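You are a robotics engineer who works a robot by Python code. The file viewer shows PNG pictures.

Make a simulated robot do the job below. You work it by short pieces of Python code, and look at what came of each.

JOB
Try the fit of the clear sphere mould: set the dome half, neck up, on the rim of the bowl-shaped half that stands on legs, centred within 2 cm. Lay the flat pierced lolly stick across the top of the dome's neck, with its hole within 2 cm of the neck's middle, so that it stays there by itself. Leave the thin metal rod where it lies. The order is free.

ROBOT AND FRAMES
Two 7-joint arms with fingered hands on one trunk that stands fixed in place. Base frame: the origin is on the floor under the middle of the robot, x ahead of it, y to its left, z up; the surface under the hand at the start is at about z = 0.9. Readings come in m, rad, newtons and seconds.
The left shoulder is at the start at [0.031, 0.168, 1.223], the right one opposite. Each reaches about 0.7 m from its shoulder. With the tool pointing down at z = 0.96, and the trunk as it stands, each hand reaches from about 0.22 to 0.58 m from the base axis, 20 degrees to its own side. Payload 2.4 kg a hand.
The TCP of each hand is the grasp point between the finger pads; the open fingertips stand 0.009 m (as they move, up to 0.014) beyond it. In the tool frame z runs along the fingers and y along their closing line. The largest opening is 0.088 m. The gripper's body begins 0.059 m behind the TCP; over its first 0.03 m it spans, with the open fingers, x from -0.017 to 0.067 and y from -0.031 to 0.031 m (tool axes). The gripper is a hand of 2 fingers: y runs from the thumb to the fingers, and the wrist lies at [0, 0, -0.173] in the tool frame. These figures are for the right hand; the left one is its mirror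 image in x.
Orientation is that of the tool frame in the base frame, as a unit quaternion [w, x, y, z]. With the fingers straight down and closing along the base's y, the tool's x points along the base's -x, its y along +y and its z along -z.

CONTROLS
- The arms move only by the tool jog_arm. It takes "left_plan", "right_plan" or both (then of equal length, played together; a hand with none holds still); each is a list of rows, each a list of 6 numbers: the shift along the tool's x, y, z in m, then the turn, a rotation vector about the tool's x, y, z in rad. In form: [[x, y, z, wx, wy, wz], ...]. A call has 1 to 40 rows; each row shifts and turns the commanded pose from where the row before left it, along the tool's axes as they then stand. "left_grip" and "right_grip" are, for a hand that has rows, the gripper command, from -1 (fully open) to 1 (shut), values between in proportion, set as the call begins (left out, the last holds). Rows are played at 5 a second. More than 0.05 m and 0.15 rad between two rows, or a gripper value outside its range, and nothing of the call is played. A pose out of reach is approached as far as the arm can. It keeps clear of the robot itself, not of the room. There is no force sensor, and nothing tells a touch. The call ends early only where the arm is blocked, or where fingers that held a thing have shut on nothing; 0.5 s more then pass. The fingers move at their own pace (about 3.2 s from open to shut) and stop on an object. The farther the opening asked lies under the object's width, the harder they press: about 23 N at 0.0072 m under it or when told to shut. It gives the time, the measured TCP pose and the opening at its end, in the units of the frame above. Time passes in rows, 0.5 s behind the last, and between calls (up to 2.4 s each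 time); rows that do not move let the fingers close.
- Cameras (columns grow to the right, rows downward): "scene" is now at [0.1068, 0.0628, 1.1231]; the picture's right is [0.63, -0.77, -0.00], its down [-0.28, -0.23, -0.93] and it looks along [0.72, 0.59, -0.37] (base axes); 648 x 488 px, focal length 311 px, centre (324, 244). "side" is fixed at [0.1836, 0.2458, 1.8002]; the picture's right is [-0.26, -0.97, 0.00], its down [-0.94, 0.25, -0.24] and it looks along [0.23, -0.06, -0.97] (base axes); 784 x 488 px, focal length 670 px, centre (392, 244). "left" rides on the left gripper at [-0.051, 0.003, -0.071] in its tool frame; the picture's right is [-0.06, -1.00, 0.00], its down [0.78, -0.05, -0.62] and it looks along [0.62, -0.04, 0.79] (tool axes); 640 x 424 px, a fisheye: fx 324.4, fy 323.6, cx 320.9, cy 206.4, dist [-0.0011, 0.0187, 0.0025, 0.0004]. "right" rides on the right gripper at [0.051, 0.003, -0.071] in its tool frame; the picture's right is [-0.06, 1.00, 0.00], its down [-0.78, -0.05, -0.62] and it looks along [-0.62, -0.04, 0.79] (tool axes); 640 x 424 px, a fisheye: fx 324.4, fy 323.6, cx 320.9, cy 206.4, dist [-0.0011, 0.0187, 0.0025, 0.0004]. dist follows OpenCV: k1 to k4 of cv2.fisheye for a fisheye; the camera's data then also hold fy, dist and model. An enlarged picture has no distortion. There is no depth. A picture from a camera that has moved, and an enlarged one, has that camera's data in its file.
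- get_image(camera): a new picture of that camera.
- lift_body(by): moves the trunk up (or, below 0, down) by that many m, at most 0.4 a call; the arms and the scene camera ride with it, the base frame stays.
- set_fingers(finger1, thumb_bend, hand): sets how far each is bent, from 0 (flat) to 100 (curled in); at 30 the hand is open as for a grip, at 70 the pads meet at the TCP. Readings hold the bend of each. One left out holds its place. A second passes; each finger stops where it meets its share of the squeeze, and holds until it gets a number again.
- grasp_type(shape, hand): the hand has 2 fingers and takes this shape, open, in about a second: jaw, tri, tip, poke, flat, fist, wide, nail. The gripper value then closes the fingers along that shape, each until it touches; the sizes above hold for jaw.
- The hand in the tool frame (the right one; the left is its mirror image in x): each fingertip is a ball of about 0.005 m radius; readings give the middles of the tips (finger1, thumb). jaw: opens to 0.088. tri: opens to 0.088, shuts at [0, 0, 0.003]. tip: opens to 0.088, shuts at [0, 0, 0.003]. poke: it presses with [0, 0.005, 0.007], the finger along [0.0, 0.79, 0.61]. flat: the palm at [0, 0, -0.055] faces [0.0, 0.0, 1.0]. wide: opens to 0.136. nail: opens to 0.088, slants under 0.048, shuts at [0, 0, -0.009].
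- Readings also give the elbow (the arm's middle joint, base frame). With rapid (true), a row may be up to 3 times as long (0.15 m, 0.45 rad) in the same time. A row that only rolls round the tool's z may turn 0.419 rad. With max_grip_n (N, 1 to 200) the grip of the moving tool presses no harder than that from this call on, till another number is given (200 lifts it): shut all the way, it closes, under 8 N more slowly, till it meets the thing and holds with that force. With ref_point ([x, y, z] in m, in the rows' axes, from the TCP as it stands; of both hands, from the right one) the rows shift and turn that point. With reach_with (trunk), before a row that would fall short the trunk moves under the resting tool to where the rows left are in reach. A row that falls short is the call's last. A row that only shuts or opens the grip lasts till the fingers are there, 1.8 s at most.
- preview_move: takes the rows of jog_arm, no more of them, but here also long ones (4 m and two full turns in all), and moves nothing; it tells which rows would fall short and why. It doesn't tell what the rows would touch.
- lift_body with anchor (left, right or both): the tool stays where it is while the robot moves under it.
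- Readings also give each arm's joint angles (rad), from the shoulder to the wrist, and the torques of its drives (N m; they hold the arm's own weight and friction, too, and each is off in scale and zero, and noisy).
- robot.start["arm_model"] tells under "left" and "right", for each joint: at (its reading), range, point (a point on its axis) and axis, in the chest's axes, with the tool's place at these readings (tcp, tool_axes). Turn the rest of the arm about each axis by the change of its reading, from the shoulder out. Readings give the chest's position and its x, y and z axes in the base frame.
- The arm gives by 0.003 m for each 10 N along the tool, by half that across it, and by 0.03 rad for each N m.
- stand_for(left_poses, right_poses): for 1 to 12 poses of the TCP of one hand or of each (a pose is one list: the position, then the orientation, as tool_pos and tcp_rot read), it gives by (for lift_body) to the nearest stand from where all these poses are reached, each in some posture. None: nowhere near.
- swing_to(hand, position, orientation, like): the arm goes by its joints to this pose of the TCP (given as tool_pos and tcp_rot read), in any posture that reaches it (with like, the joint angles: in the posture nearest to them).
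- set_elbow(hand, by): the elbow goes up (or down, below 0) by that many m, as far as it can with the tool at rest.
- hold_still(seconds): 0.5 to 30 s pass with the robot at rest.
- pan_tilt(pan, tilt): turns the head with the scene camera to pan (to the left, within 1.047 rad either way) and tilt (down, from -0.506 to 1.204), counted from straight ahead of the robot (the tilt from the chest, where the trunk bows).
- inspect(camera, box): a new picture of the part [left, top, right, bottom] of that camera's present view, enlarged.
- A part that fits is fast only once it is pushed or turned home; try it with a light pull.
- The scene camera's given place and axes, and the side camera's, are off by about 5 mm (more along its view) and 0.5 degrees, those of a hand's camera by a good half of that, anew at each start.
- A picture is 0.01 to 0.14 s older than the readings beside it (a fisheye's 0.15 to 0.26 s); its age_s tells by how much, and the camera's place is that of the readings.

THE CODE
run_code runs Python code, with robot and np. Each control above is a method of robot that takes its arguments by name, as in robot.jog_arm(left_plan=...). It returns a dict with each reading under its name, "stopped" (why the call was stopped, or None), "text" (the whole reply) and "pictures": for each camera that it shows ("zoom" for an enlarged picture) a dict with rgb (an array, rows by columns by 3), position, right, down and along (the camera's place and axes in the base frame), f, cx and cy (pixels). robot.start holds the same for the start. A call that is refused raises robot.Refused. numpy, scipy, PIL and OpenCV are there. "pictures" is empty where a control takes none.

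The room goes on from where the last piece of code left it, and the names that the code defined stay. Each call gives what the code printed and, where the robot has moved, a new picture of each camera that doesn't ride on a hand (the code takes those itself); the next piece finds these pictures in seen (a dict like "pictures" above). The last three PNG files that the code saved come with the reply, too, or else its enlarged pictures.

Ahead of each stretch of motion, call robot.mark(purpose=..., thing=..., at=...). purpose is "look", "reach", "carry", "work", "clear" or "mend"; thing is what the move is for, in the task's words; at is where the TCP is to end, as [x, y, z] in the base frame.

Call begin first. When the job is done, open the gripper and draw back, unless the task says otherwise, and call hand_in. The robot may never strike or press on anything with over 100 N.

Request:
begin()

```text
The code runs in /workdir/runs/start0.
clock: 0.0
left_tool_pos: [0.3278, 0.3825, 1.1185]
left_tcp_rot: [-0.001, -0.001, 1.0, 0.0]
left_finger_gap: 0.0879
left_shape: jaw
left_bend: [30.0, 30.0]
left_fingertips: [[-0.0003, 0.0489, 0.0028], [-0.0001, -0.0492, 0.0027]]
left_joint angles: [0.829, 1.335, -0.386, 1.789, 1.485, -2.005, 1.902]
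left_joint torques: [3.9, 6.58, 3.4, 0.35, -0.05, 0.0, 0.1]
left_elbow: [0.1009, 0.4281, 1.1868]
right_tool_pos: [0.3576, 0.0201, 1.1305]
right_tcp_rot: [0.0, -0.001, 1.0, -0.001]
right_finger_gap: 0.0877
right_shape: jaw
right_bend: [30.0, 30.0]
right_fingertips: [[0.0002, 0.0502, 0.0035], [0.0003, -0.0486, 0.0026]]
right_joint angles: [1.485, 0.225, -1.112, 1.723, 1.499, -2.012, -0.12]
right_joint torques: [8.82, -0.33, 3.35, -0.15, 0.0, 0.03, -0.03]
right_elbow: [0.2998, -0.2038, 1.2031]
trunk travel left (down, up): [-0.452, 0.398]
chest position: [0.0148, 0.0025, 1.2234]
chest axes: [[0.9989, 0.0003, -0.0469], [-0.0004, 1.0, -0.0016], [0.0469, 0.0016, 0.9989]]
head pan, tilt: [0.684, 0.372]
at 0 s; pictures: scene, side
```

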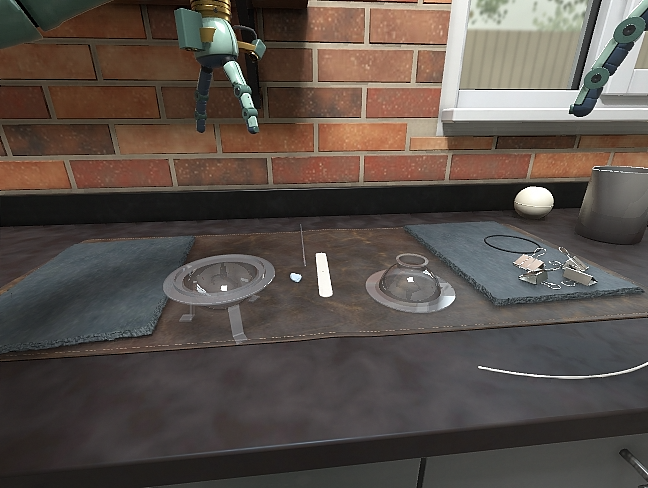

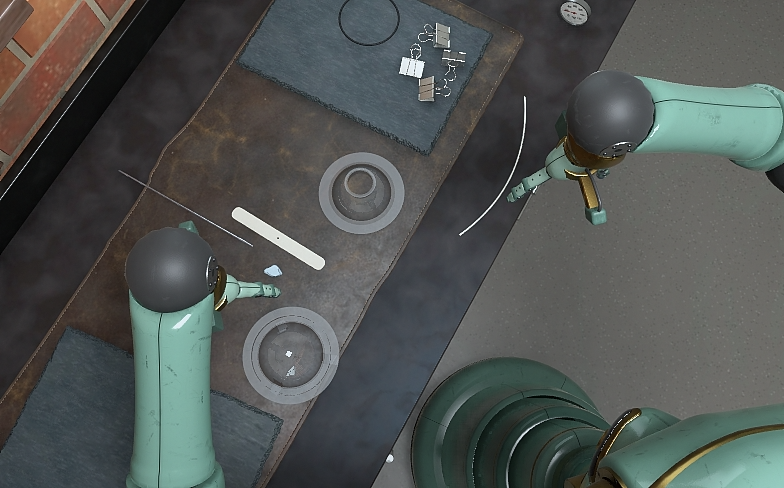

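```python
print(robot.start.keys())
for k,v in robot.start['pictures'].items():
    print(k,{a:b for a,b in v.items() if a!='rgb'})
print(robot.start['arm_model'])
z1=robot.inspect(camera='side',box=[300,135,425,250])
z2=robot.inspect(camera='side',box=[225,290,360,420])
z3=robot.inspect(camera='side',box=[215,185,345,295])
for z in (z1,z2,z3):
    print({a:b for a,b in z['pictures']['zoom'].items() if a!='rgb'}, z['pictures']['zoom']['rgb'].shape)
```

```text
dict_keys(['stopped', 'text', 'clock', 'left_tool_pos', 'left_tcp_rot', 'left_finger_gap', 'left_shape', 'left_bend', 'left_fingertips', 'left_joint angles', 'left_joint torques', 'left_elbow', 'right_tool_pos', 'right_tcp_rot', 'right_finger_gap', 'right_shape', 'right_bend', 'right_fingertips', 'right_joint angles', 'right_joint torques', 'right_elbow', 'trunk travel left (down, up)', 'chest position', 'chest axes', 'head pan, tilt', 'pictures', 'arm_model'])
scene {'position': array([0.1068, 0.0628, 1.1231]), 'right': array([ 6.329e-01, -7.742e-01, -7.000e-04]), 'down': array([-0.2842, -0.2314, -0.9304]), 'along': array([ 0.7202,  0.5891, -0.3665]), 'f': 311.4, 'cx': 324.0, 'cy': 244.0, 'age_s': 0.11}
right {'position': array([0.3057, 0.022 , 1.2026]), 'right': array([ 0.0616,  0.9981, -0.0014]), 'down': array([ 0.7841, -0.0475,  0.6188]), 'along': array([ 0.6176, -0.0392, -0.7855]), 'f': 324.4, 'cx': 320.9, 'cy': 206.4, 'fy': 323.6, 'dist': array([-0.0011,  0.0187,  0.0025,  0.0004]), 'model': 'fisheye', 'age_s': 0.194}
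left {'position': array([0.379 , 0.3853, 1.1887]), 'right': array([ 6.24e-02, -9.98e-01, -4.00e-04]), 'down': array([-0.7837, -0.0492,  0.6191]), 'along': array([-0.618 , -0.0384, -0.7852]), 'f': 324.4, 'cx': 320.9, 'cy': 206.4, 'fy': 323.6, 'dist': array([-0.0011,  0.0187,  0.0025,  0.0004]), 'model': 'fisheye', 'age_s': 0.214}
side {'position': array([0.1836, 0.2458, 1.8002]), 'right': array([-0.2602, -0.9656,  0.    ]), 'down': array([-0.9374,  0.2526, -0.2396]), 'along': array([ 0.2314, -0.0623, -0.9709]), 'f': 670.4, 'cx': 392.0, 'cy': 244.0, 'age_s': 0.111}
{'left': {'at': [0.82868, 1.33535, -0.38519, 1.78879, 1.48597, -2.00556, 1.90293], 'range': [[-1.15192, 2.96706], [-0.40143, 2.56563], [-2.56563, 2.56563], [0.03491, 2.51327], [-2.86234, 2.86234], [-2.00713, 2.00713], [-3.00197, 3.00197]], 'point': [[0.0161, 0.1017, 0.0004], [0.0161, 0.1658, 0.0005], [0.0301, 0.2447, -0.0121], [0.0873, 0.4264, -0.0295], [0.164, 0.4283, 0.0059], [0.3058, 0.378, 0.0843], [0.3085, 0.3781, 0.0293]], 'axis': [[0.0001, -1.0, -0.0016], [0.6736, -0.0011, 0.7391], [-0.1723, -0.9727, 0.1555], [0.413, -0.2147, -0.8851], [-0.8359, 0.2966, -0.4619], [-0.3254, -0.9454, -0.0182], [-0.0489, -0.0024, 0.9988]], 'slides': [False, False, False, False, False, False, False], 'tcp': [0.3143, 0.3784, -0.0886], 'tool_axes': [[-0.9988, -0.0003, -0.0489], [-0.0004, 1.0, 0.0024], [0.0489, 0.0024, -0.9988]]}, 'right': {'at': [1.4858, 0.22497, -1.11247, 1.72229, 1.50011, -2.01219, -0.12025], 'range': [[-1.15192, 2.96706], [-0.40143, 2.56563], [-2.56563, 2.56563], [0.03491, 2.51327], [-2.86234, 2.86234], [-2.00713, 2.00713], [-3.00197, 3.00197]], 'point': [[0.0161, -0.1057, 0.0001], [0.0161, -0.1698, 0.0], [0.0949, -0.1879, -0.0065], [0.2853, -0.2061, -0.0099], [0.3196, -0.1369, 0.0243], [0.3342, 0.0154, 0.0978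], [0.3369, 0.0155, 0.0429]], 'axis': [[0.0001, -1.0, -0.0016], [-0.0817, 0.0016, -0.9967], [0.9716, -0.2229, -0.08], [-0.0251, -0.4327, 0.9012], [0.0862, 0.8972, 0.4332], [0.9917, -0.1189, 0.049], [0.0495, 0.0013, -0.9988]], 'slides': [False, False, False, False, False, False, False], 'tcp': [0.3427, 0.0156, -0.0751], 'tool_axes': [[-0.9988, -0.001, -0.0495], [-0.0011, 1.0, 0.0013], [0.0495, 0.0013, -0.9988]]}}
{'position': array([0.1836, 0.2458, 1.8002]), 'right': array([-0.2602, -0.9656,  0.    ]), 'down': array([-0.9374,  0.2526, -0.2396]), 'along': array([ 0.2314, -0.0623, -0.9709]), 'f': 2844.8, 'cx': 517.2, 'cy': 462.5, 'age_s': 0.111} (488, 784, 3)
{'position': array([0.1836, 0.2458, 1.8002]), 'right': array([-0.2602, -0.9656,  0.    ]), 'down': array([-0.9374,  0.2526, -0.2396]), 'along': array([ 0.2314, -0.0623, -0.9709]), 'f': 2516.5, 'cx': 765.5, 'cy': -172.7, 'age_s': 0.111} (488, 784, 3)
{'position': array([0.1836, 0.2458, 1.8002]), 'right': array([-0.2602, -0.9656,  0.    ]), 'down': array([-0.9374,  0.2526, -0.2396]), 'along': array([ 0.2314, -0.0623, -0.9709]), 'f': 2974.1, 'cx': 888.9, 'cy': 261.7, 'age_s': 0.111} (488, 784, 3)
at 0 s; pictures: 002_zoom.png, 003_zoom.png, 004_zoom.png
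```

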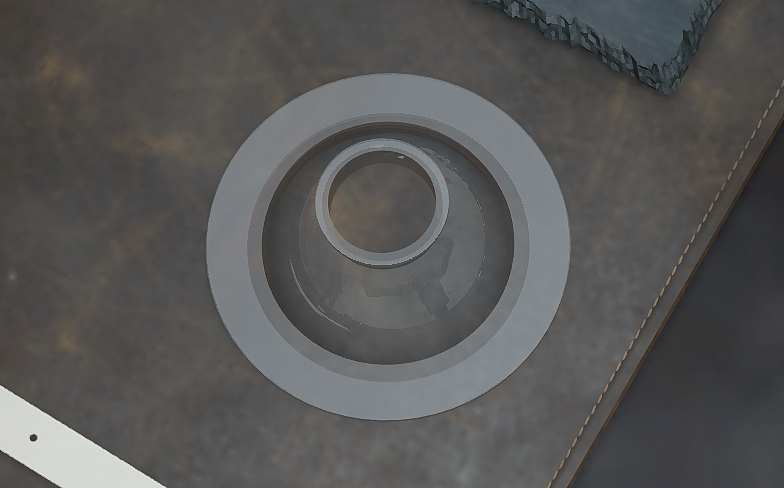

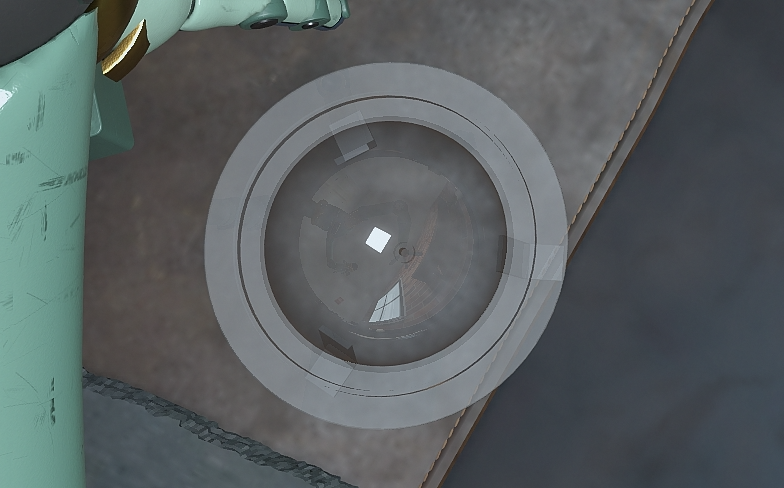

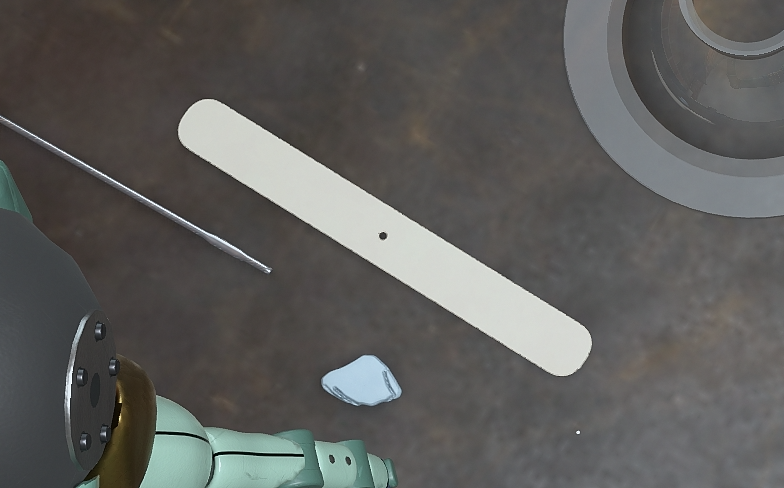

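```python
s1=robot.inspect(camera='scene',box=[355,235,470,325])
s2=robot.inspect(camera='scene',box=[150,240,290,355])
s3=robot.inspect(camera='scene',box=[265,215,375,310])
for z in (s1,s2,s3):
    print({a:b for a,b in z['pictures']['zoom'].items() if a!='rgb'}, z['pictures']['zoom']['rgb'].shape)
```

```text
{'position': array([0.1068, 0.0628, 1.1231]), 'right': array([ 6.329e-01, -7.742e-01, -7.000e-04]), 'down': array([-0.2842, -0.2314, -0.9304]), 'along': array([ 0.7202,  0.5891, -0.3665]), 'f': 1688.7, 'cx': -155.9, 'cy': 48.8, 'age_s': 0.11} (488, 648, 3)
{'position': array([0.1068, 0.0628, 1.1231]), 'right': array([ 6.329e-01, -7.742e-01, -7.000e-04]), 'down': array([-0.2842, -0.2314, -0.9304]), 'along': array([ 0.7202,  0.5891, -0.3665]), 'f': 1321.6, 'cx': 765.3, 'cy': 17.0, 'age_s': 0.11} (488, 648, 3)
{'position': array([0.1068, 0.0628, 1.1231]), 'right': array([ 6.329e-01, -7.742e-01, -7.000e-04]), 'down': array([-0.2842, -0.2314, -0.9304]), 'along': array([ 0.7202,  0.5891, -0.3665]), 'f': 1599.8, 'cx': 344.5, 'cy': 149.0, 'age_s': 0.11} (488, 648, 3)
at 0 s; pictures: 005_zoom.png, 006_zoom.png, 007_zoom.png
```

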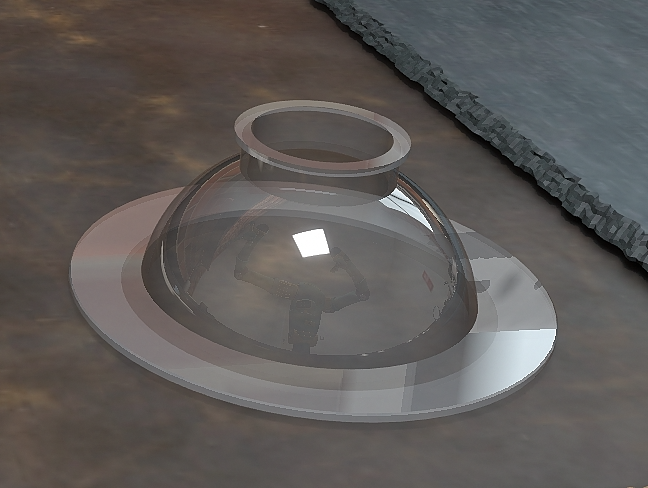

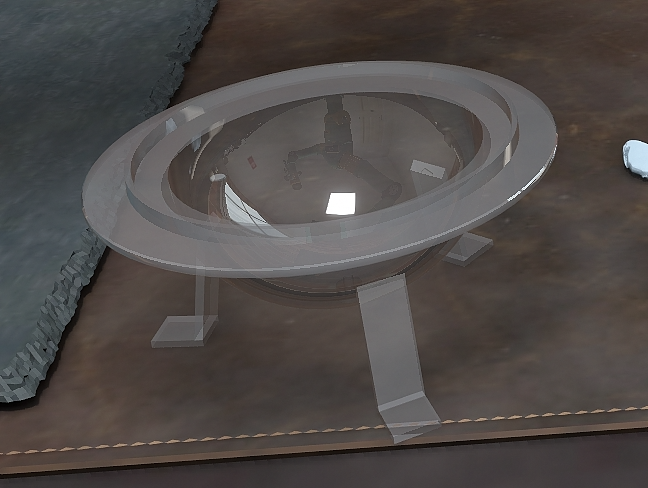

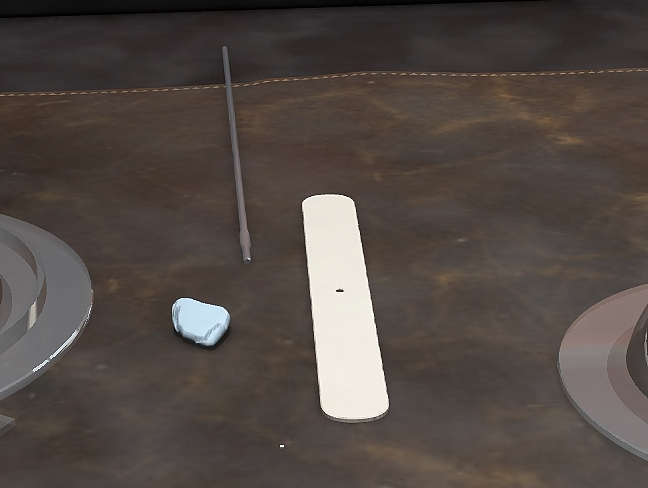

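```python
from PIL import Image
import cv2
from scipy.spatial.transform import Rotation as Rot
from scipy.optimize import least_squares
def ray(c,u,v):
    if c.get('model')=='fisheye':
        K=np.array([[c['f'],0,c['cx']],[0,c['fy'],c['cy']],[0,0,1.]])
        p=cv2.fisheye.undistortPoints(np.array([[[u,v]]],float),K,np.array(c['dist'],float))[0,0]
        x,y=p
    else:
        x=(u-c['cx'])/c['f']; y=(v-c['cy'])/c.get('fy',c['f'])
    d=np.array(c['right'])*x+np.array(c['down'])*y+np.array(c['along'])
    return np.array(c['position'],float),d/np.linalg.norm(d)
def onz(c,u,v,z):
    p,d=ray(c,u,v); return p+d*(z-p[2])/d[2]
def proj(c,P):
    P=np.atleast_2d(P)-np.array(c['position'])
    R=np.array([c['right'],c['down'],c['along']])
    q=np.linalg.solve(R.T,P.T).T
    if c.get('model')=='fisheye':
        r=np.hypot(q[:,0],q[:,1]); th=np.arctan2(r,q[:,2]); k=c['dist']
        td=th*(1+k[0]*th**2+k[1]*th**4+k[2]*th**6+k[3]*th**8)
        return np.c_[c['cx']+c['f']*td*q[:,0]/r,c['cy']+c['fy']*td*q[:,1]/r]
    return np.c_[c['cx']+c['f']*q[:,0]/q[:,2],c['cy']+c.get('fy',c['f'])*q[:,1]/q[:,2]]
def tri(*obs):
    A=np.zeros((3,3));b=np.zeros(3);rs=[]
    for c,u,v in obs:
        p,d=ray(c,u,v);M=np.eye(3)-np.outer(d,d);A+=M;b+=M@p;rs.append((p,M))
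    X=np.linalg.solve(A,b)
    return X,[float(np.linalg.norm(M@(X-p))) for p,M in rs]
Z1,Z2,Z3,S1,S2,S3=[z['pictures']['zoom'] for z in (z1,z2,z3,s1,s2,s3)]
np.set_printoptions(precision=4,suppress=True)
print('hole',tri((Z3,383,236),(S3,339.7,290.5)))
print('rod tip',tri((Z3,270,270.5),(S3,247,260)))
print('crumb',tri((Z3,578,432),(S3,282,446)))
print('neck',tri((Z1,382.5,202),(S1,323,134)))
print('dome flange',tri((Z1,388,246),(S1,314,290)))
print('bowl',tri((Z2,386,245),(S2,322,160)))
for cam in ('left','right'):
    Image.fromarray(robot.start['pictures'][cam]['rgb']).save(f'h_{cam}.png')
```

```text
hole (array([0.4446, 0.3391, 0.9053]), [0.0015516339519453495, 0.0015516339519453816])
rod tip (array([0.4428, 0.3753, 0.9053]), [0.0016933643768534126, 0.0016933643768534102])
crumb (array([0.3687, 0.2953, 0.9046]), [0.001765005323555426, 0.0017650053235553612])
neck (array([0.4781, 0.2114, 0.9502]), [0.0013701253752643483, 0.0013701253752642735])
dome flange (array([0.4787, 0.2106, 0.9061]), [0.0002078906085178778, 0.00020789060851790083])
bowl (array([0.277 , 0.3513, 0.9589]), [0.00267100047752848, 0.002671000477528471])
at 0 s; pictures: h_left.png, h_right.png
```

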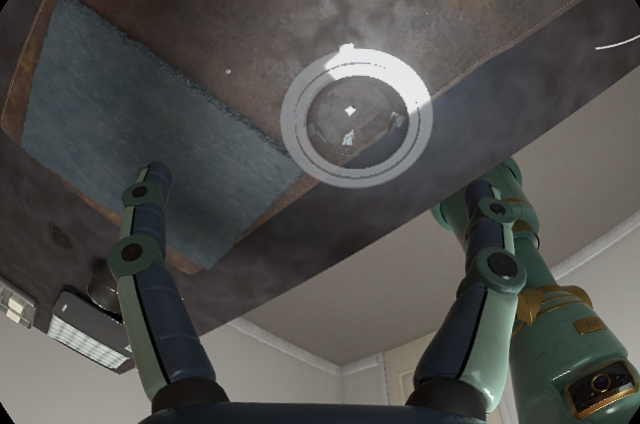

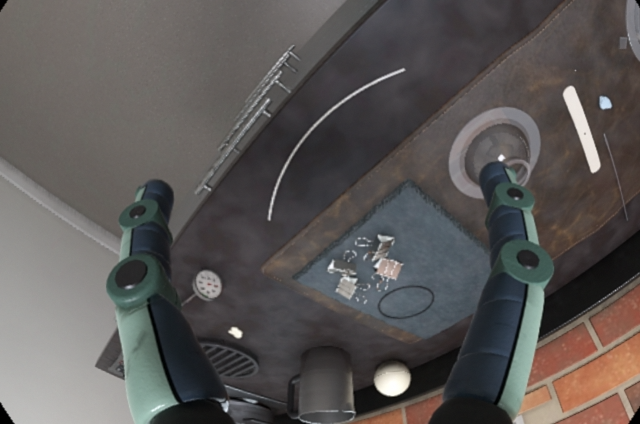

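```python
l1=robot.inspect(camera='left',box=[265,35,445,200])
r1=robot.inspect(camera='right',box=[435,95,560,210])
r2=robot.inspect(camera='right',box=[540,60,638,190])
L1,R1,R2=[z['pictures']['zoom'] for z in (l1,r1,r2)]
for z in (L1,R1,R2):
    print({a:b for a,b in z.items() if a!='rgb'}, z['rgb'].shape)
```

```text
{'position': array([0.379 , 0.3853, 1.1887]), 'right': array([ 0.0624, -0.998 , -0.0004]), 'down': array([-0.7837, -0.0492,  0.6191]), 'along': array([-0.618 , -0.0384, -0.7852]), 'f': 1002.5, 'cx': 192.4, 'cy': 639.4, 'age_s': 0.214} (640, 640, 3)
{'position': array([0.3057, 0.022 , 1.2026]), 'right': array([ 0.0616,  0.9981, -0.0014]), 'down': array([ 0.7841, -0.0475,  0.6188]), 'along': array([ 0.6176, -0.0392, -0.7855]), 'f': 1105.3, 'cx': -405.6, 'cy': 556.6, 'age_s': 0.194} (640, 640, 3)
{'position': array([0.3057, 0.022 , 1.2026]), 'right': array([ 0.0616,  0.9981, -0.0014]), 'down': array([ 0.7841, -0.0475,  0.6188]), 'along': array([ 0.6176, -0.0392, -0.7855]), 'f': 815.3, 'cx': -650.7, 'cy': 642.9, 'age_s': 0.194} (640, 640, 3)
at 0 s; pictures: 008_zoom.png, 009_zoom.png, 010_zoom.png
```

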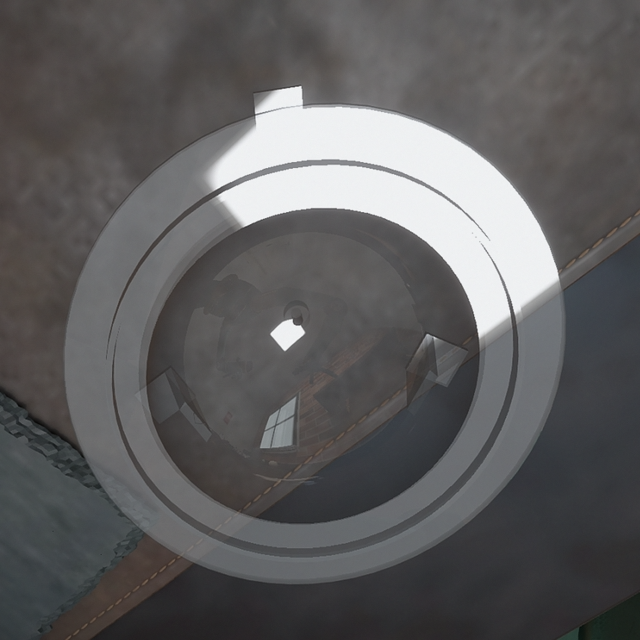

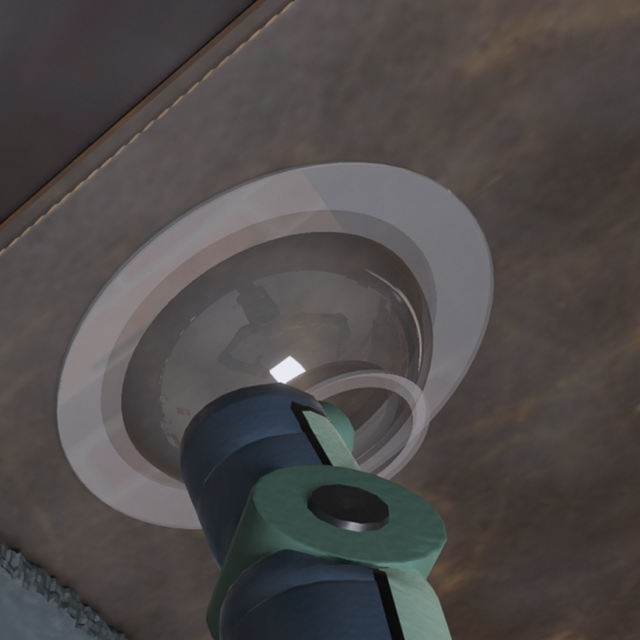

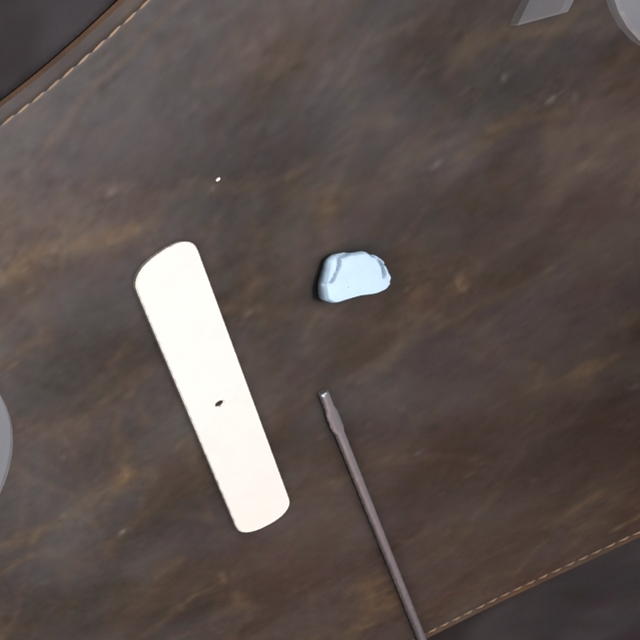

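```python
print('hole',tri((Z3,383,236),(S3,339.7,290.5),(R2,219,403.5)))
print('hole s/r',tri((Z3,383,236),(R2,219,403.5)))
print('hole sc/r',tri((S3,339.7,290.5),(R2,219,403.5)))
print('crumb',tri((Z3,578,432),(S3,282,446),(R2,218,179.5)))
print('crumb 4',tri((Z3,578,432),(S3,282,446),(R2,218,179.5),(robot.start['pictures']['left'],427.5,13.5)))
print('crumb hands',tri((R2,218,179.5),(robot.start['pictures']['left'],427.5,13.5)))
def fitcirc(obs,x0):
    def res(x):
        r=[]
        for c,pts in obs:
            t=np.linspace(0,2*np.pi,2000)
            P=np.c_[x[0]+x[3]*np.cos(t),x[1]+x[3]*np.sin(t),np.full_like(t,x[2])]
            for u,v in pts:
                p,d=ray(c,u,v)
                Q=P-p
                dist=np.linalg.norm(Q-np.outer(Q@d,d),axis=1)
                q=onz(c,u,v,x[2])
                r.append(dist.min()*np.sign(np.hypot(*(q[:2]-x[:2]))-x[3]))
        return np.array(r)
    s=least_squares(res,x0,diff_step=1e-4)
    return s.x,np.abs(s.fun).max()
bowl_side=[(205,250),(386,62),(567,245),(386,429)]
bowl_scene=[(83,195),(385,61),(557,133),(240,269)]
bowl_left=[(64,360),(330,104),(563,320),(305,580)]
print('bowl',fitcirc([(Z2,bowl_side),(S2,bowl_scene)],[.277,.351,.959,.06]))
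print('bowl3',fitcirc([(Z2,bowl_side),(S2,bowl_scene),(L1,bowl_left)],[.277,.351,.959,.06]))
neck_side=[(316,202),(382,139),(449,202),(382,265)]
neck_scene=[(234.5,126),(300,100),(411,143),(340,171)]
print('neck',fitcirc([(Z1,neck_side),(S1,neck_scene)],[.478,.211,.95,.02]))
print('neck3',fitcirc([(Z1,neck_side),(S1,neck_scene),(R1,[(370,370),(428,410),(320,384)])],[.478,.211,.95,.02]))
print('neck in',fitcirc([(Z1,[(329,202),(382,151),(436,202),(382,252)]),(S1,[(251,127),(305,108),(394,142),(338,162)])],[.478,.211,.95,.02]))
fl_side=[(207,246),(388,73),(570,246),(388,420)]
fl_scene=[(70,265),(365,415),(556,320),(160,191)]
print('flange',fitcirc([(Z1,fl_side),(S1,fl_scene)],[.478,.211,.905,.06]))
print('flange3',fitcirc([(Z1,fl_side),(S1,fl_scene),(R1,[(57,410),(345,162),(492,280),(180,528)])],[.478,.211,.905,.06]))
for nm,c,pts in (('side',Z3,[(186,112),(585,364),(225,101),(187,153),(585,323),(550,374),(360,380),(270,270)]),):
    for u,v in pts: print(u,v,onz(c,u,v,0.905))
```

```text
hole (array([0.4442, 0.3391, 0.9061]), [0.0017408608418150113, 0.0015047355033899646, 0.0007444171873241971])
hole s/r (array([0.4441, 0.3377, 0.9084]), [0.0007162335819162055, 0.0007162335819160459])
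hole sc/r (array([0.4452, 0.3418, 0.9042]), [0.00029597018212653754, 0.0002959701821264143])
crumb (array([0.368 , 0.2953, 0.9056]), [0.0021124547432395456, 0.0015610325818827934, 0.0008105395448330594])
crumb 4 (array([0.3684, 0.2951, 0.9056]), [0.001699866164560552, 0.0019528888431069368, 0.0011766386647093436, 0.0012344839275970402])
crumb hands (array([0.3685, 0.2951, 0.9066]), [0.0010829816242597784, 0.0010829816242596763])
bowl (array([0.2784, 0.3504, 0.9618, 0.0596]), np.float64(0.0019147311538300843))
bowl3 (array([0.2794, 0.3509, 0.9604, 0.0596]), np.float64(0.0024484327529626614))
neck (array([0.4781, 0.2116, 0.9501, 0.021 ]), np.float64(0.0016362375402146595))
neck3 (array([0.4776, 0.2116, 0.9501, 0.0213]), np.float64(0.001861415828196721))
neck in (array([0.4782, 0.2116, 0.9502, 0.0169]), np.float64(0.0017981220544674508))
flange (array([0.4778, 0.2115, 0.9087, 0.0599]), np.float64(0.0015254947689595135))
flange3 (array([0.4774, 0.2114, 0.9088, 0.06  ]), np.float64(0.0015448813078651064))
186 112 [0.5011 0.3888 0.905 ]
585 364 [0.39  0.287 0.905]
225 101 [0.5015 0.3763 0.905 ]
187 153 [0.4879 0.3913 0.905 ]
585 323 [0.4025 0.2839 0.905 ]
550 374 [0.3897 0.2981 0.905 ]
360 380 [0.4031 0.3549 0.905 ]
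270 270 [0.4443 0.3742 0.905 ]
at 0 s; pictures: none, as the robot has not moved
```

```python
h=robot.inspect(camera='scene',box=[160,0,290,140])
s4=robot.inspect(camera='scene',box=[385,245,445,290])
s5=robot.inspect(camera='scene',box=[160,245,280,320])
def Rq(q): return Rot.from_quat([q[1],q[2],q[3],q[0]])
def qR(R): 
    q=R.as_quat(); return [q[3],q[0],q[1],q[2]]
R0=Rot.from_matrix(np.diag([-1,1,-1.]))
def Ryaw(deg): return Rot.from_euler('z',deg,degrees=True)*R0
def rows_from(p0,Ra,poses):
    rows=[];p=np.array(p0,float);R=Ra
    for q,Rn in poses:
        q=np.array(q,float)
        rows.append(list(R.inv().apply(q-p))+list((R.inv()*Rn).as_rotvec()))
        p=q;R=Rn
    return [[float(a) for a in r] for r in rows]
st=robot.start
p0=st['left_tool_pos'];Ra=Rq(st['left_tcp_rot'])
for yd,yb,ys,yp in ((0,0,42.5,42.5),(-20,20,42.5,42.5),(-90,-90,-137.5,-110)):
    poses=[([.478,.212,1.0],Ryaw(yd)),([.478,.212,.953],Ryaw(yd)),([.478,.212,1.04],Ryaw(yd)),([.279,.351,1.04],Ryaw(yb)),([.279,.351,1.008],Ryaw(yb)),([.279,.351,1.05],Ryaw(yb)),([.444,.339,.97],Ryaw(ys)),([.444,.339,.91],Ryaw(ys)),([.444,.339,1.04],Ryaw(ys)),([.279,.351,1.04],Ryaw(yp)),([.279,.351,1.01],Ryaw(yp))]
    r=robot.preview_move(left_plan=rows_from(p0,Ra,poses))
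    print(yd,yb,ys,yp,r['text'])
```

```text
0 0 42.5 42.5 every row is in reach
left fingertips at the last pose, as now bent (base frame): [[0.245, 0.386, 1.007], [0.312, 0.312, 1.007]]
-20 20 42.5 42.5 every row is in reach
left fingertips at the last pose, as now bent (base frame): [[0.245, 0.386, 1.007], [0.312, 0.312, 1.007]]
-90 -90 -137.5 -110 every row is in reach
left fingertips at the last pose, as now bent (base frame): [[0.324, 0.333, 1.007], [0.231, 0.367, 1.007]]
at 0 s; pictures: scene, side, 011_zoom.png, 012_zoom.png, 013_zoom.png
```

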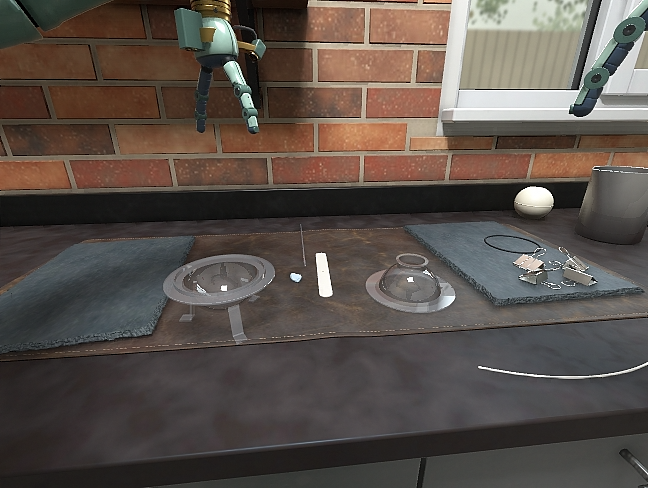

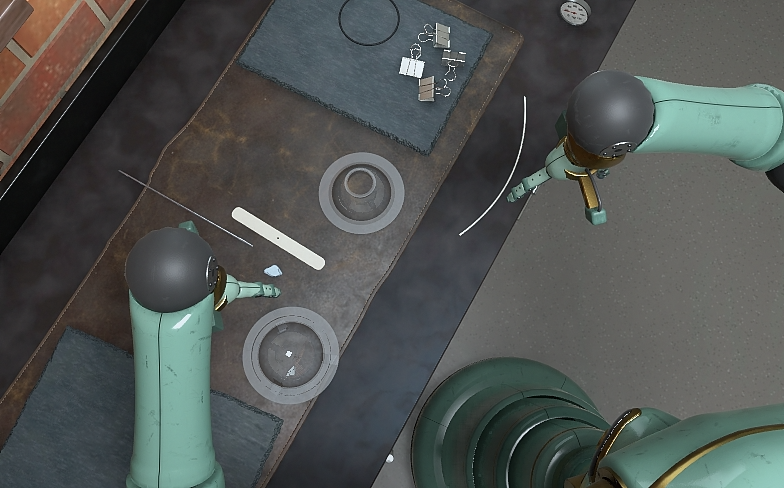

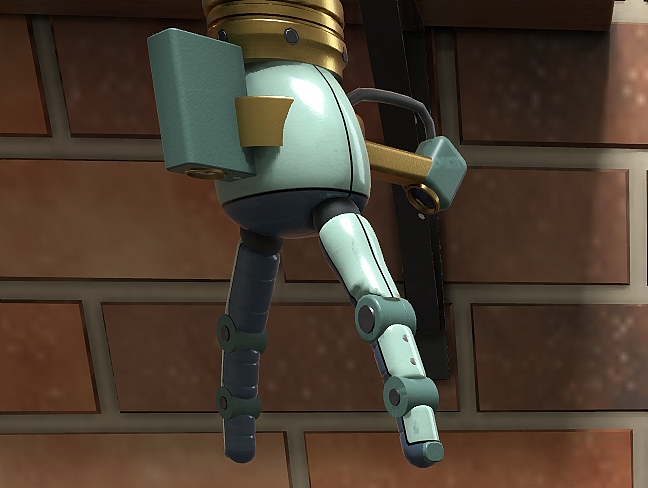

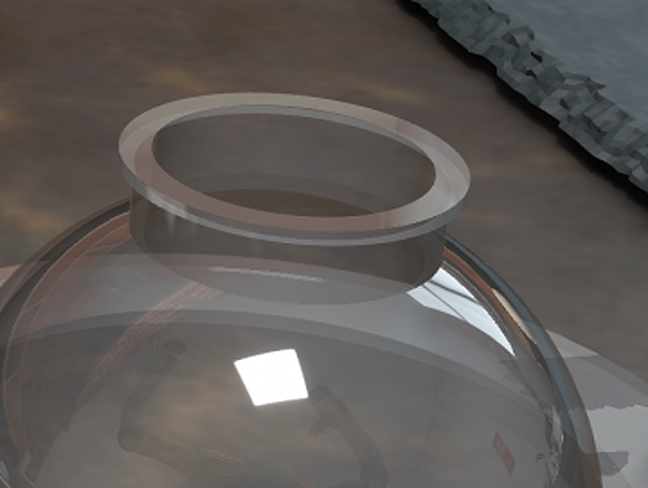

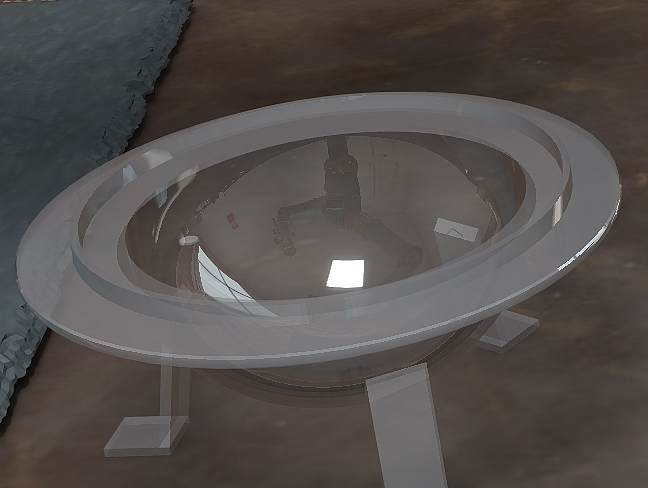

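```python
from scipy.spatial.transform import Slerp
from scipy.special import comb
last=robot.start
def pose(r=None):
    r=r or last
    return np.array(r['left_tool_pos'],float),Rq(r['left_tcp_rot'])
def gval(w): return float(np.clip(1-2*w/0.088,-1,1))
def bez(ctrl,Ra,Rb,n,r0=0.0,r1=1.0):
    ctrl=np.array(ctrl,float);k=len(ctrl)-1
    t=np.linspace(0,1,600)
    C=sum(comb(k,i)*np.outer(t**i*(1-t)**(k-i),ctrl[i]) for i in range(k+1))
    s=np.r_[0,np.cumsum(np.linalg.norm(np.diff(C,axis=0),axis=1))];s/=s[-1]
    u=np.linspace(0,1,n+1)[1:];e=u*u*(3-2*u)
    sl=Slerp([0,1],Rot.concatenate([Ra,Rb]))
    return [(np.array([np.interp(a,s,C[:,j]) for j in range(3)]),sl(float(np.clip((a-r0)/(r1-r0),0,1)))) for a in e]
def show(r):
    p,R=pose(r)
    print('stopped',r['stopped'],'clock',r['clock'])
    print('pos',p,'rot vs down (deg)',np.degrees((R*R0.inv()).as_rotvec()),'gap',r['left_finger_gap'])
    print('tips',r['left_fingertips'],'base',p+R.apply(np.array(r['left_fingertips'])))
    print('q',r['left_joint angles'],'tau',r['left_joint torques'],'elbow',r['left_elbow'],'chest',r['chest position'])
p,R=pose()
tgt=np.array([.4777,.2115,.985])
poses=bez([p,[.40,.30,1.10],[.4777,.2115,1.07],tgt],R,Ryaw(0),14)
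rows=rows_from(p,R,poses)
print(np.linalg.norm(np.array(rows)[:,:3],axis=1))
robot.mark(purpose='reach',thing='dome half',at=[.4777,.2115,.953])
last=robot.jog_arm(left_plan=rows,left_grip=gval(0.060))
show(last);print(last['pictures'].keys())
a1=robot.inspect(camera='left',box=[170,60,470,290])
a2=robot.inspect(camera='scene',box=[355,215,470,325])
A1,A2=a1['pictures']['zoom'],a2['pictures']['zoom']
```

```text
[0.0042 0.0116 0.0179 0.0228 0.0266 0.0291 0.0303 0.0303 0.029  0.0265
 0.0228 0.0178 0.0116 0.0042]
stopped None clock 3.8
pos [0.4762 0.2099 0.9843] rot vs down (deg) [-0.1146  0.1146  0.1146] gap 0.0577
tips [[0.0004, 0.0355, 0.0031], [-0.0009, -0.0359, 0.0027]] base [[0.4757 0.2454 0.9811]
 [0.4772 0.174  0.9817]]
q [1.251, 0.682, -1.185, 1.302, 1.262, -1.635, 2.126] tau [8.11, 1.97, 3.39, 0.96, -0.03, -0.05, 0.11] elbow [0.2439, 0.324, 1.1503] chest [0.0155, 0.0012, 1.2232]
dict_keys([])
at 4 s; pictures: scene, side, 019_zoom.png, 020_zoom.png
```

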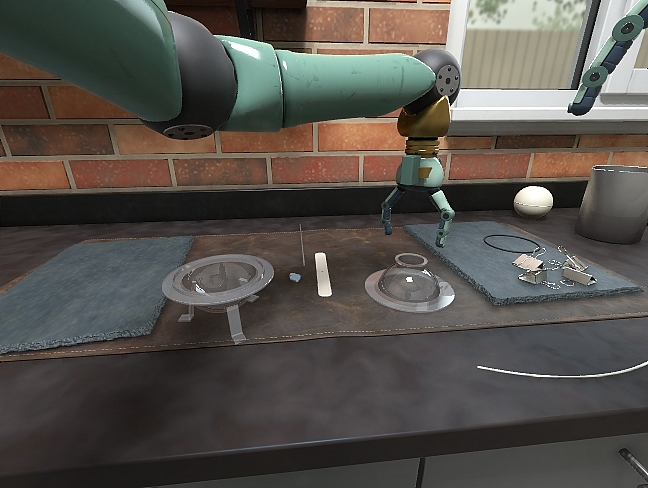

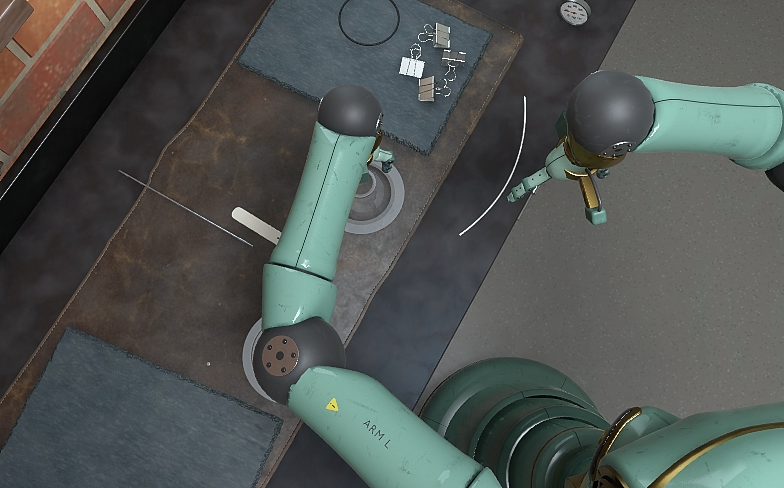

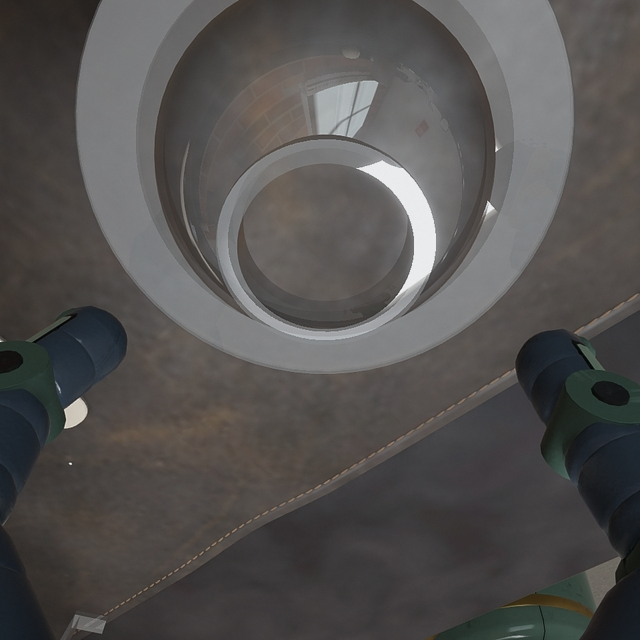

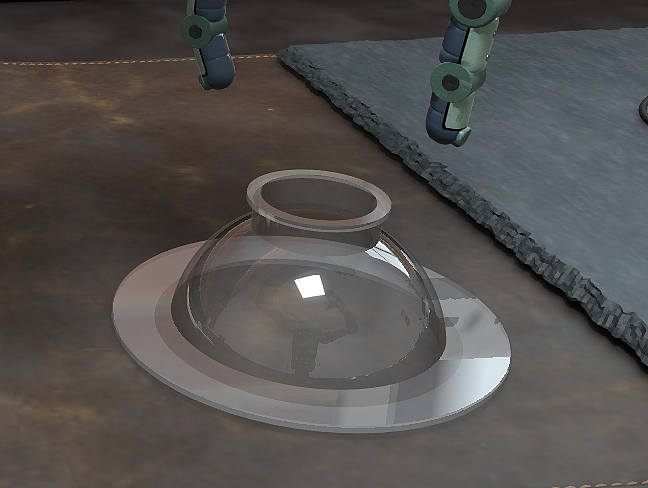

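```python
print({a:b for a,b in A1.items() if a!='rgb'})
print({a:b for a,b in A2.items() if a!='rgb'})
p,R=pose()
tips=p+R.apply(np.array(last['left_fingertips']))
print(proj(A1,tips),proj(A2,tips))
nk=[(217,240),(327,138),(437,238),(327,339)]
print('hand+scene',fitcirc([(A1,nk),(A2,[(246,191),(300,169),(391,205),(335,227)])],[.478,.211,.95,.021]))
print('hand+side+scene',fitcirc([(A1,nk),(Z1,neck_side),(S1,neck_scene)],[.478,.211,.95,.021]))
def circ_at(c,pts,z):
    P=np.array([onz(c,u,v,z) for u,v in pts])
    s=least_squares(lambda x:np.hypot(P[:,0]-x[0],P[:,1]-x[1])-x[2],[*P[:,:2].mean(0),.03])
    return s.x,np.abs(s.fun).max()
for z in (.948,.95,.952): print(z,circ_at(A1,nk,z))
for z in (.907,.909,.911): print(z,circ_at(A1,[(76,105),(325,372),(573,110),(101,0),(551,0)],z))
print('crumb',onz(A1,70,464,.905))
```

```text
{'position': array([0.5274, 0.2127, 1.0548]), 'right': array([ 0.063 , -0.998 ,  0.0003]), 'down': array([-0.7833, -0.0492,  0.6197]), 'along': array([-0.6184, -0.0393, -0.7849]), 'f': 595.1, 'cx': 322.1, 'cy': 391.6, 'age_s': 0.189}
{'position': array([0.1077, 0.062 , 1.1228]), 'right': array([ 0.6326, -0.7745, -0.0018]), 'down': array([-0.285 , -0.2307, -0.9304]), 'along': array([ 0.7201,  0.589 , -0.3667]), 'f': 1381.7, 'cx': -68.6, 'cy': 128.7, 'age_s': 0.117}
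[[ 80.6205 346.0166]
 [556.471  364.7651]] [[227.3038  78.5767]
 [461.4297 129.194 ]]
hand+scene (array([0.4778, 0.2109, 0.9495, 0.0209]), np.float64(0.002566012182985982))
hand+side+scene (array([0.4784, 0.2106, 0.9497, 0.0209]), np.float64(0.002794096720042503))
0.948 (array([0.4781, 0.2086, 0.0208]), np.float64(0.00030178585120965024))
0.95 (array([0.479 , 0.2087, 0.0204]), np.float64(0.00029613442925364303))
0.952 (array([0.4799, 0.2088, 0.02  ]), np.float64(0.00029048300726899554))
0.907 (array([0.478 , 0.2089, 0.0594]), np.float64(0.00022471757882649296))
0.909 (array([0.4787, 0.2089, 0.0586]), np.float64(0.00022167674564533418))
0.911 (array([0.4794, 0.209 , 0.0578]), np.float64(0.00021863591242156366))
crumb [0.3711 0.2924 0.905 ]
at 4 s; pictures: none, as the robot has not moved
```

```python
p,R=pose()
tgt=np.array([.4783,.2092,.9475])
poses=bez([p,[tgt[0],tgt[1],.97],tgt],R,Ryaw(0),6)
robot.mark(purpose='reach',thing='dome half',at=tgt.tolist())
last=robot.jog_arm(left_plan=rows_from(p,R,poses))
show(last)
b0=robot.inspect(camera='scene',box=[370,225,460,300])
p,R=pose()
if np.linalg.norm(p-tgt)<0.0025 and last['stopped'] is None:
    last=robot.jog_arm(left_plan=[[0]*6],left_grip=1,max_grip_n=8)
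    show(last);print(last['text'])
b1=robot.inspect(camera='left',box=[170,100,470,350])
b2=robot.inspect(camera='scene',box=[355,215,470,325])
B1,B2=b1['pictures']['zoom'],b2['pictures']['zoom']
```

```text
stopped None clock 5.3
pos [0.4789 0.2087 0.9495] rot vs down (deg) [ 0.1146 -0.2292 -0.573 ] gap 0.0577
tips [[0.0004, 0.0355, 0.0031], [-0.0009, -0.0359, 0.0027]] base [[0.4789 0.2442 0.9465]
 [0.4795 0.1728 0.9467]]
q [1.192, 0.649, -1.201, 1.241, 1.216, -1.553, 2.094] tau [7.52, 2.03, 3.01, 1.17, -0.06, 0.0, 0.12] elbow [0.2451, 0.3121, 1.1359] chest [0.0156, 0.0012, 1.2232]
stopped None clock 7.6
pos [0.4788 0.2088 0.9496] rot vs down (deg) [ 0.1146 -0.2292 -0.4584] gap 0.0332
tips [[0.0003, 0.0149, 0.0034], [-0.0008, -0.0312, 0.0026]] base [[0.4786 0.2237 0.9462]
 [0.4794 0.1776 0.9469]]
q [1.192, 0.651, -1.201, 1.241, 1.216, -1.555, 2.094] tau [7.76, 1.8, 3.15, 0.93, -0.06, 0.01, 0.08] elbow [0.2451, 0.3121, 1.1359] chest [0.0156, 0.0012, 1.2232]
clock: 7.6
left_tool_pos: [0.4788, 0.2088, 0.9496]
left_tcp_rot: [0.002, 0.004, 1.0, 0.001]
left_finger_gap: 0.0332
left_shape: jaw
left_bend: [61.0, 49.0]
left_fingertips: [[0.0003, 0.0149, 0.0034], [-0.0008, -0.0312, 0.0026]]
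left_joint angles: [1.192, 0.651, -1.201, 1.241, 1.216, -1.555, 2.094]
left_joint torques: [7.76, 1.8, 3.15, 0.93, -0.06, 0.01, 0.08]
left_elbow: [0.2451, 0.3121, 1.1359]
right_tool_pos: [0.3575, 0.0199, 1.1308]
right_tcp_rot: [-0.001, -0.001, 1.0, -0.002]
right_finger_gap: 0.0877
right_shape: jaw
right_bend: [30.0, 30.0]
right_fingertips: [[0.0002, 0.0502, 0.0035], [0.0004, -0.0495, 0.0026]]
right_joint angles: [1.487, 0.222, -1.112, 1.724, 1.503, -2.016, -0.115]
right_joint torques: [9.04, -0.08, 2.96, 0.06, 0.05, 0.03, 0.02]
right_elbow: [0.3002, -0.2021, 1.2018]
left joints allow a turn about the tool's z of: [5.061, -0.873]
trunk travel left (down, up): [-0.452, 0.398]
chest position: [0.0156, 0.0012, 1.2232]
chest axes: [[0.9989, -0.0001, -0.0479], [0.0, 1.0, -0.0009], [0.0479, 0.0009, 0.9989]]
head pan, tilt: [0.684, 0.372]
at 8 s; pictures: scene, side, 023_zoom.png, 025_zoom.png, 026_zoom.png
```

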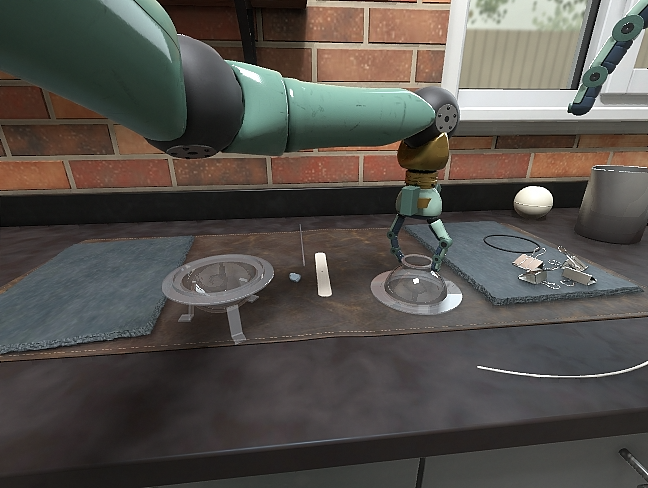

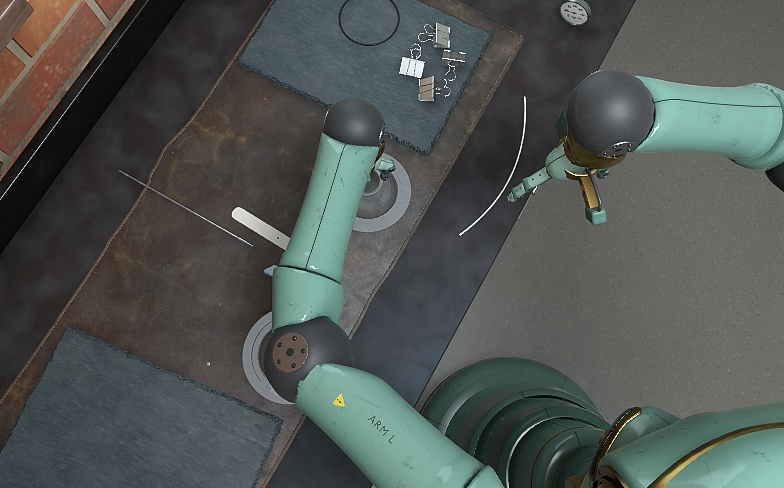

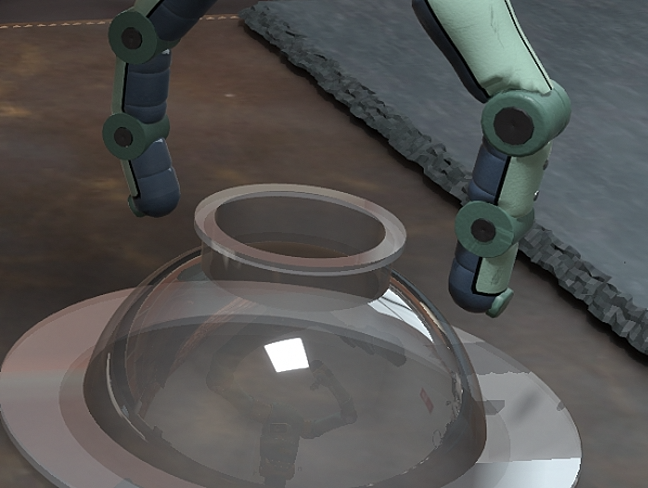

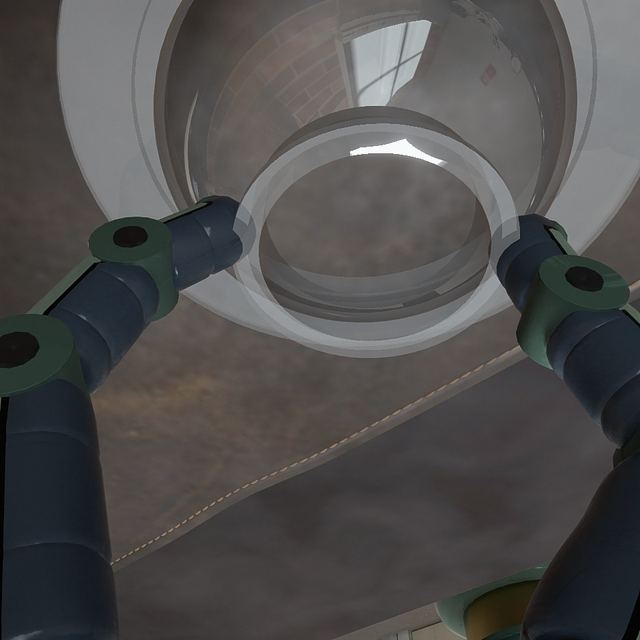

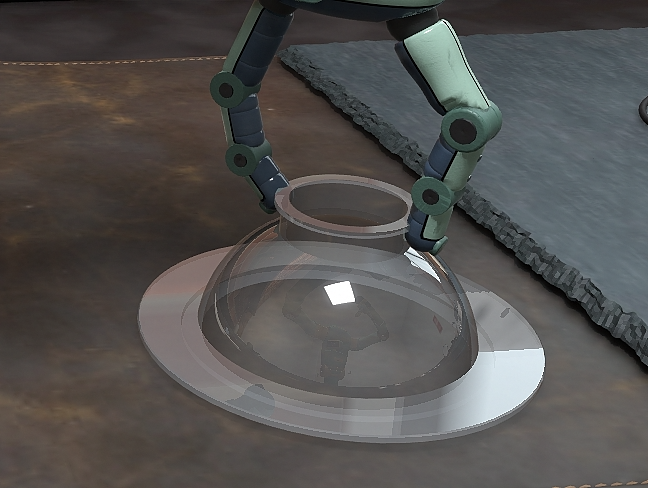

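```python
g=robot.get_image(camera='left');print({k:v for k,v in g.items() if k not in('pictures','text')})
Image.fromarray(g['pictures']['left']['rgb']).resize((1280,848),Image.LANCZOS).save('left.png')
def fitpose(obs,x0):
    # obs: (cam, pts, radius, depth under the neck top); x = top centre, tilt about x,y
    def res(x):
        n=Rot.from_rotvec([x[3],x[4],0]).apply([0,0,1]);r=[]
        for c,pts,rad,dz in obs:
            C=x[:3]-n*dz
            for u,v in pts:
                p,d=ray(c,u,v);q=p+d*((C-p)@n)/(d@n)
                r.append(np.linalg.norm(q-C)-rad)
        return np.array(r)
    s=least_squares(res,x0);return s.x[:3],np.degrees(s.x[3:]),np.abs(s.fun).max()
print('before',fitpose([(A1,nk,.0209,0),(A1,[(76,105),(325,372),(573,110),(101,0),(551,0)],.06,.0415)],[.478,.209,.949,0,0]))
print('now',fitpose([(B1,[(380,123),(519,225),(375,358),(240,205),(300,145),(470,150),(280,328),(470,328)],.0209,0),(B1,[(57,60),(60,0),(105,215),(200,304),(600,235),(639,172),(370,349)],.06,.0415)],[.478,.209,.949,0,0]))
print('scene before',fitpose([(A2,[(246,191),(300,169),(391,205),(335,227)],.0209,0),(A2,[(112,310),(365,427),(510,355),(190,243)],.06,.0415)],[.478,.209,.949,0,0]))
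print('scene now',fitpose([(B2,[(275,196),(330,174),(400,187),(365,233)],.0209,0),(B2,[(138,313),(400,437),(545,362),(215,248)],.06,.0415)],[.478,.209,.949,0,0]))
```

```text
{'stopped': None, 'taken': ''}
before (array([0.4776, 0.2086, 0.9471]), array([0.295 , 0.0384]), np.float64(0.00031822335495081816))
now (array([0.4778, 0.2016, 0.9486]), array([-0.1518,  0.1091]), np.float64(0.0008141952033153751))
scene before (array([0.4754, 0.2125, 0.9507]), array([-0.4992, -0.444 ]), np.float64(0.0004605207750221843))
scene now (array([0.4751, 0.2029, 0.9519]), array([-0.7496, -0.8093]), np.float64(0.0003905511091267695))
at 8 s; pictures: left.png
```

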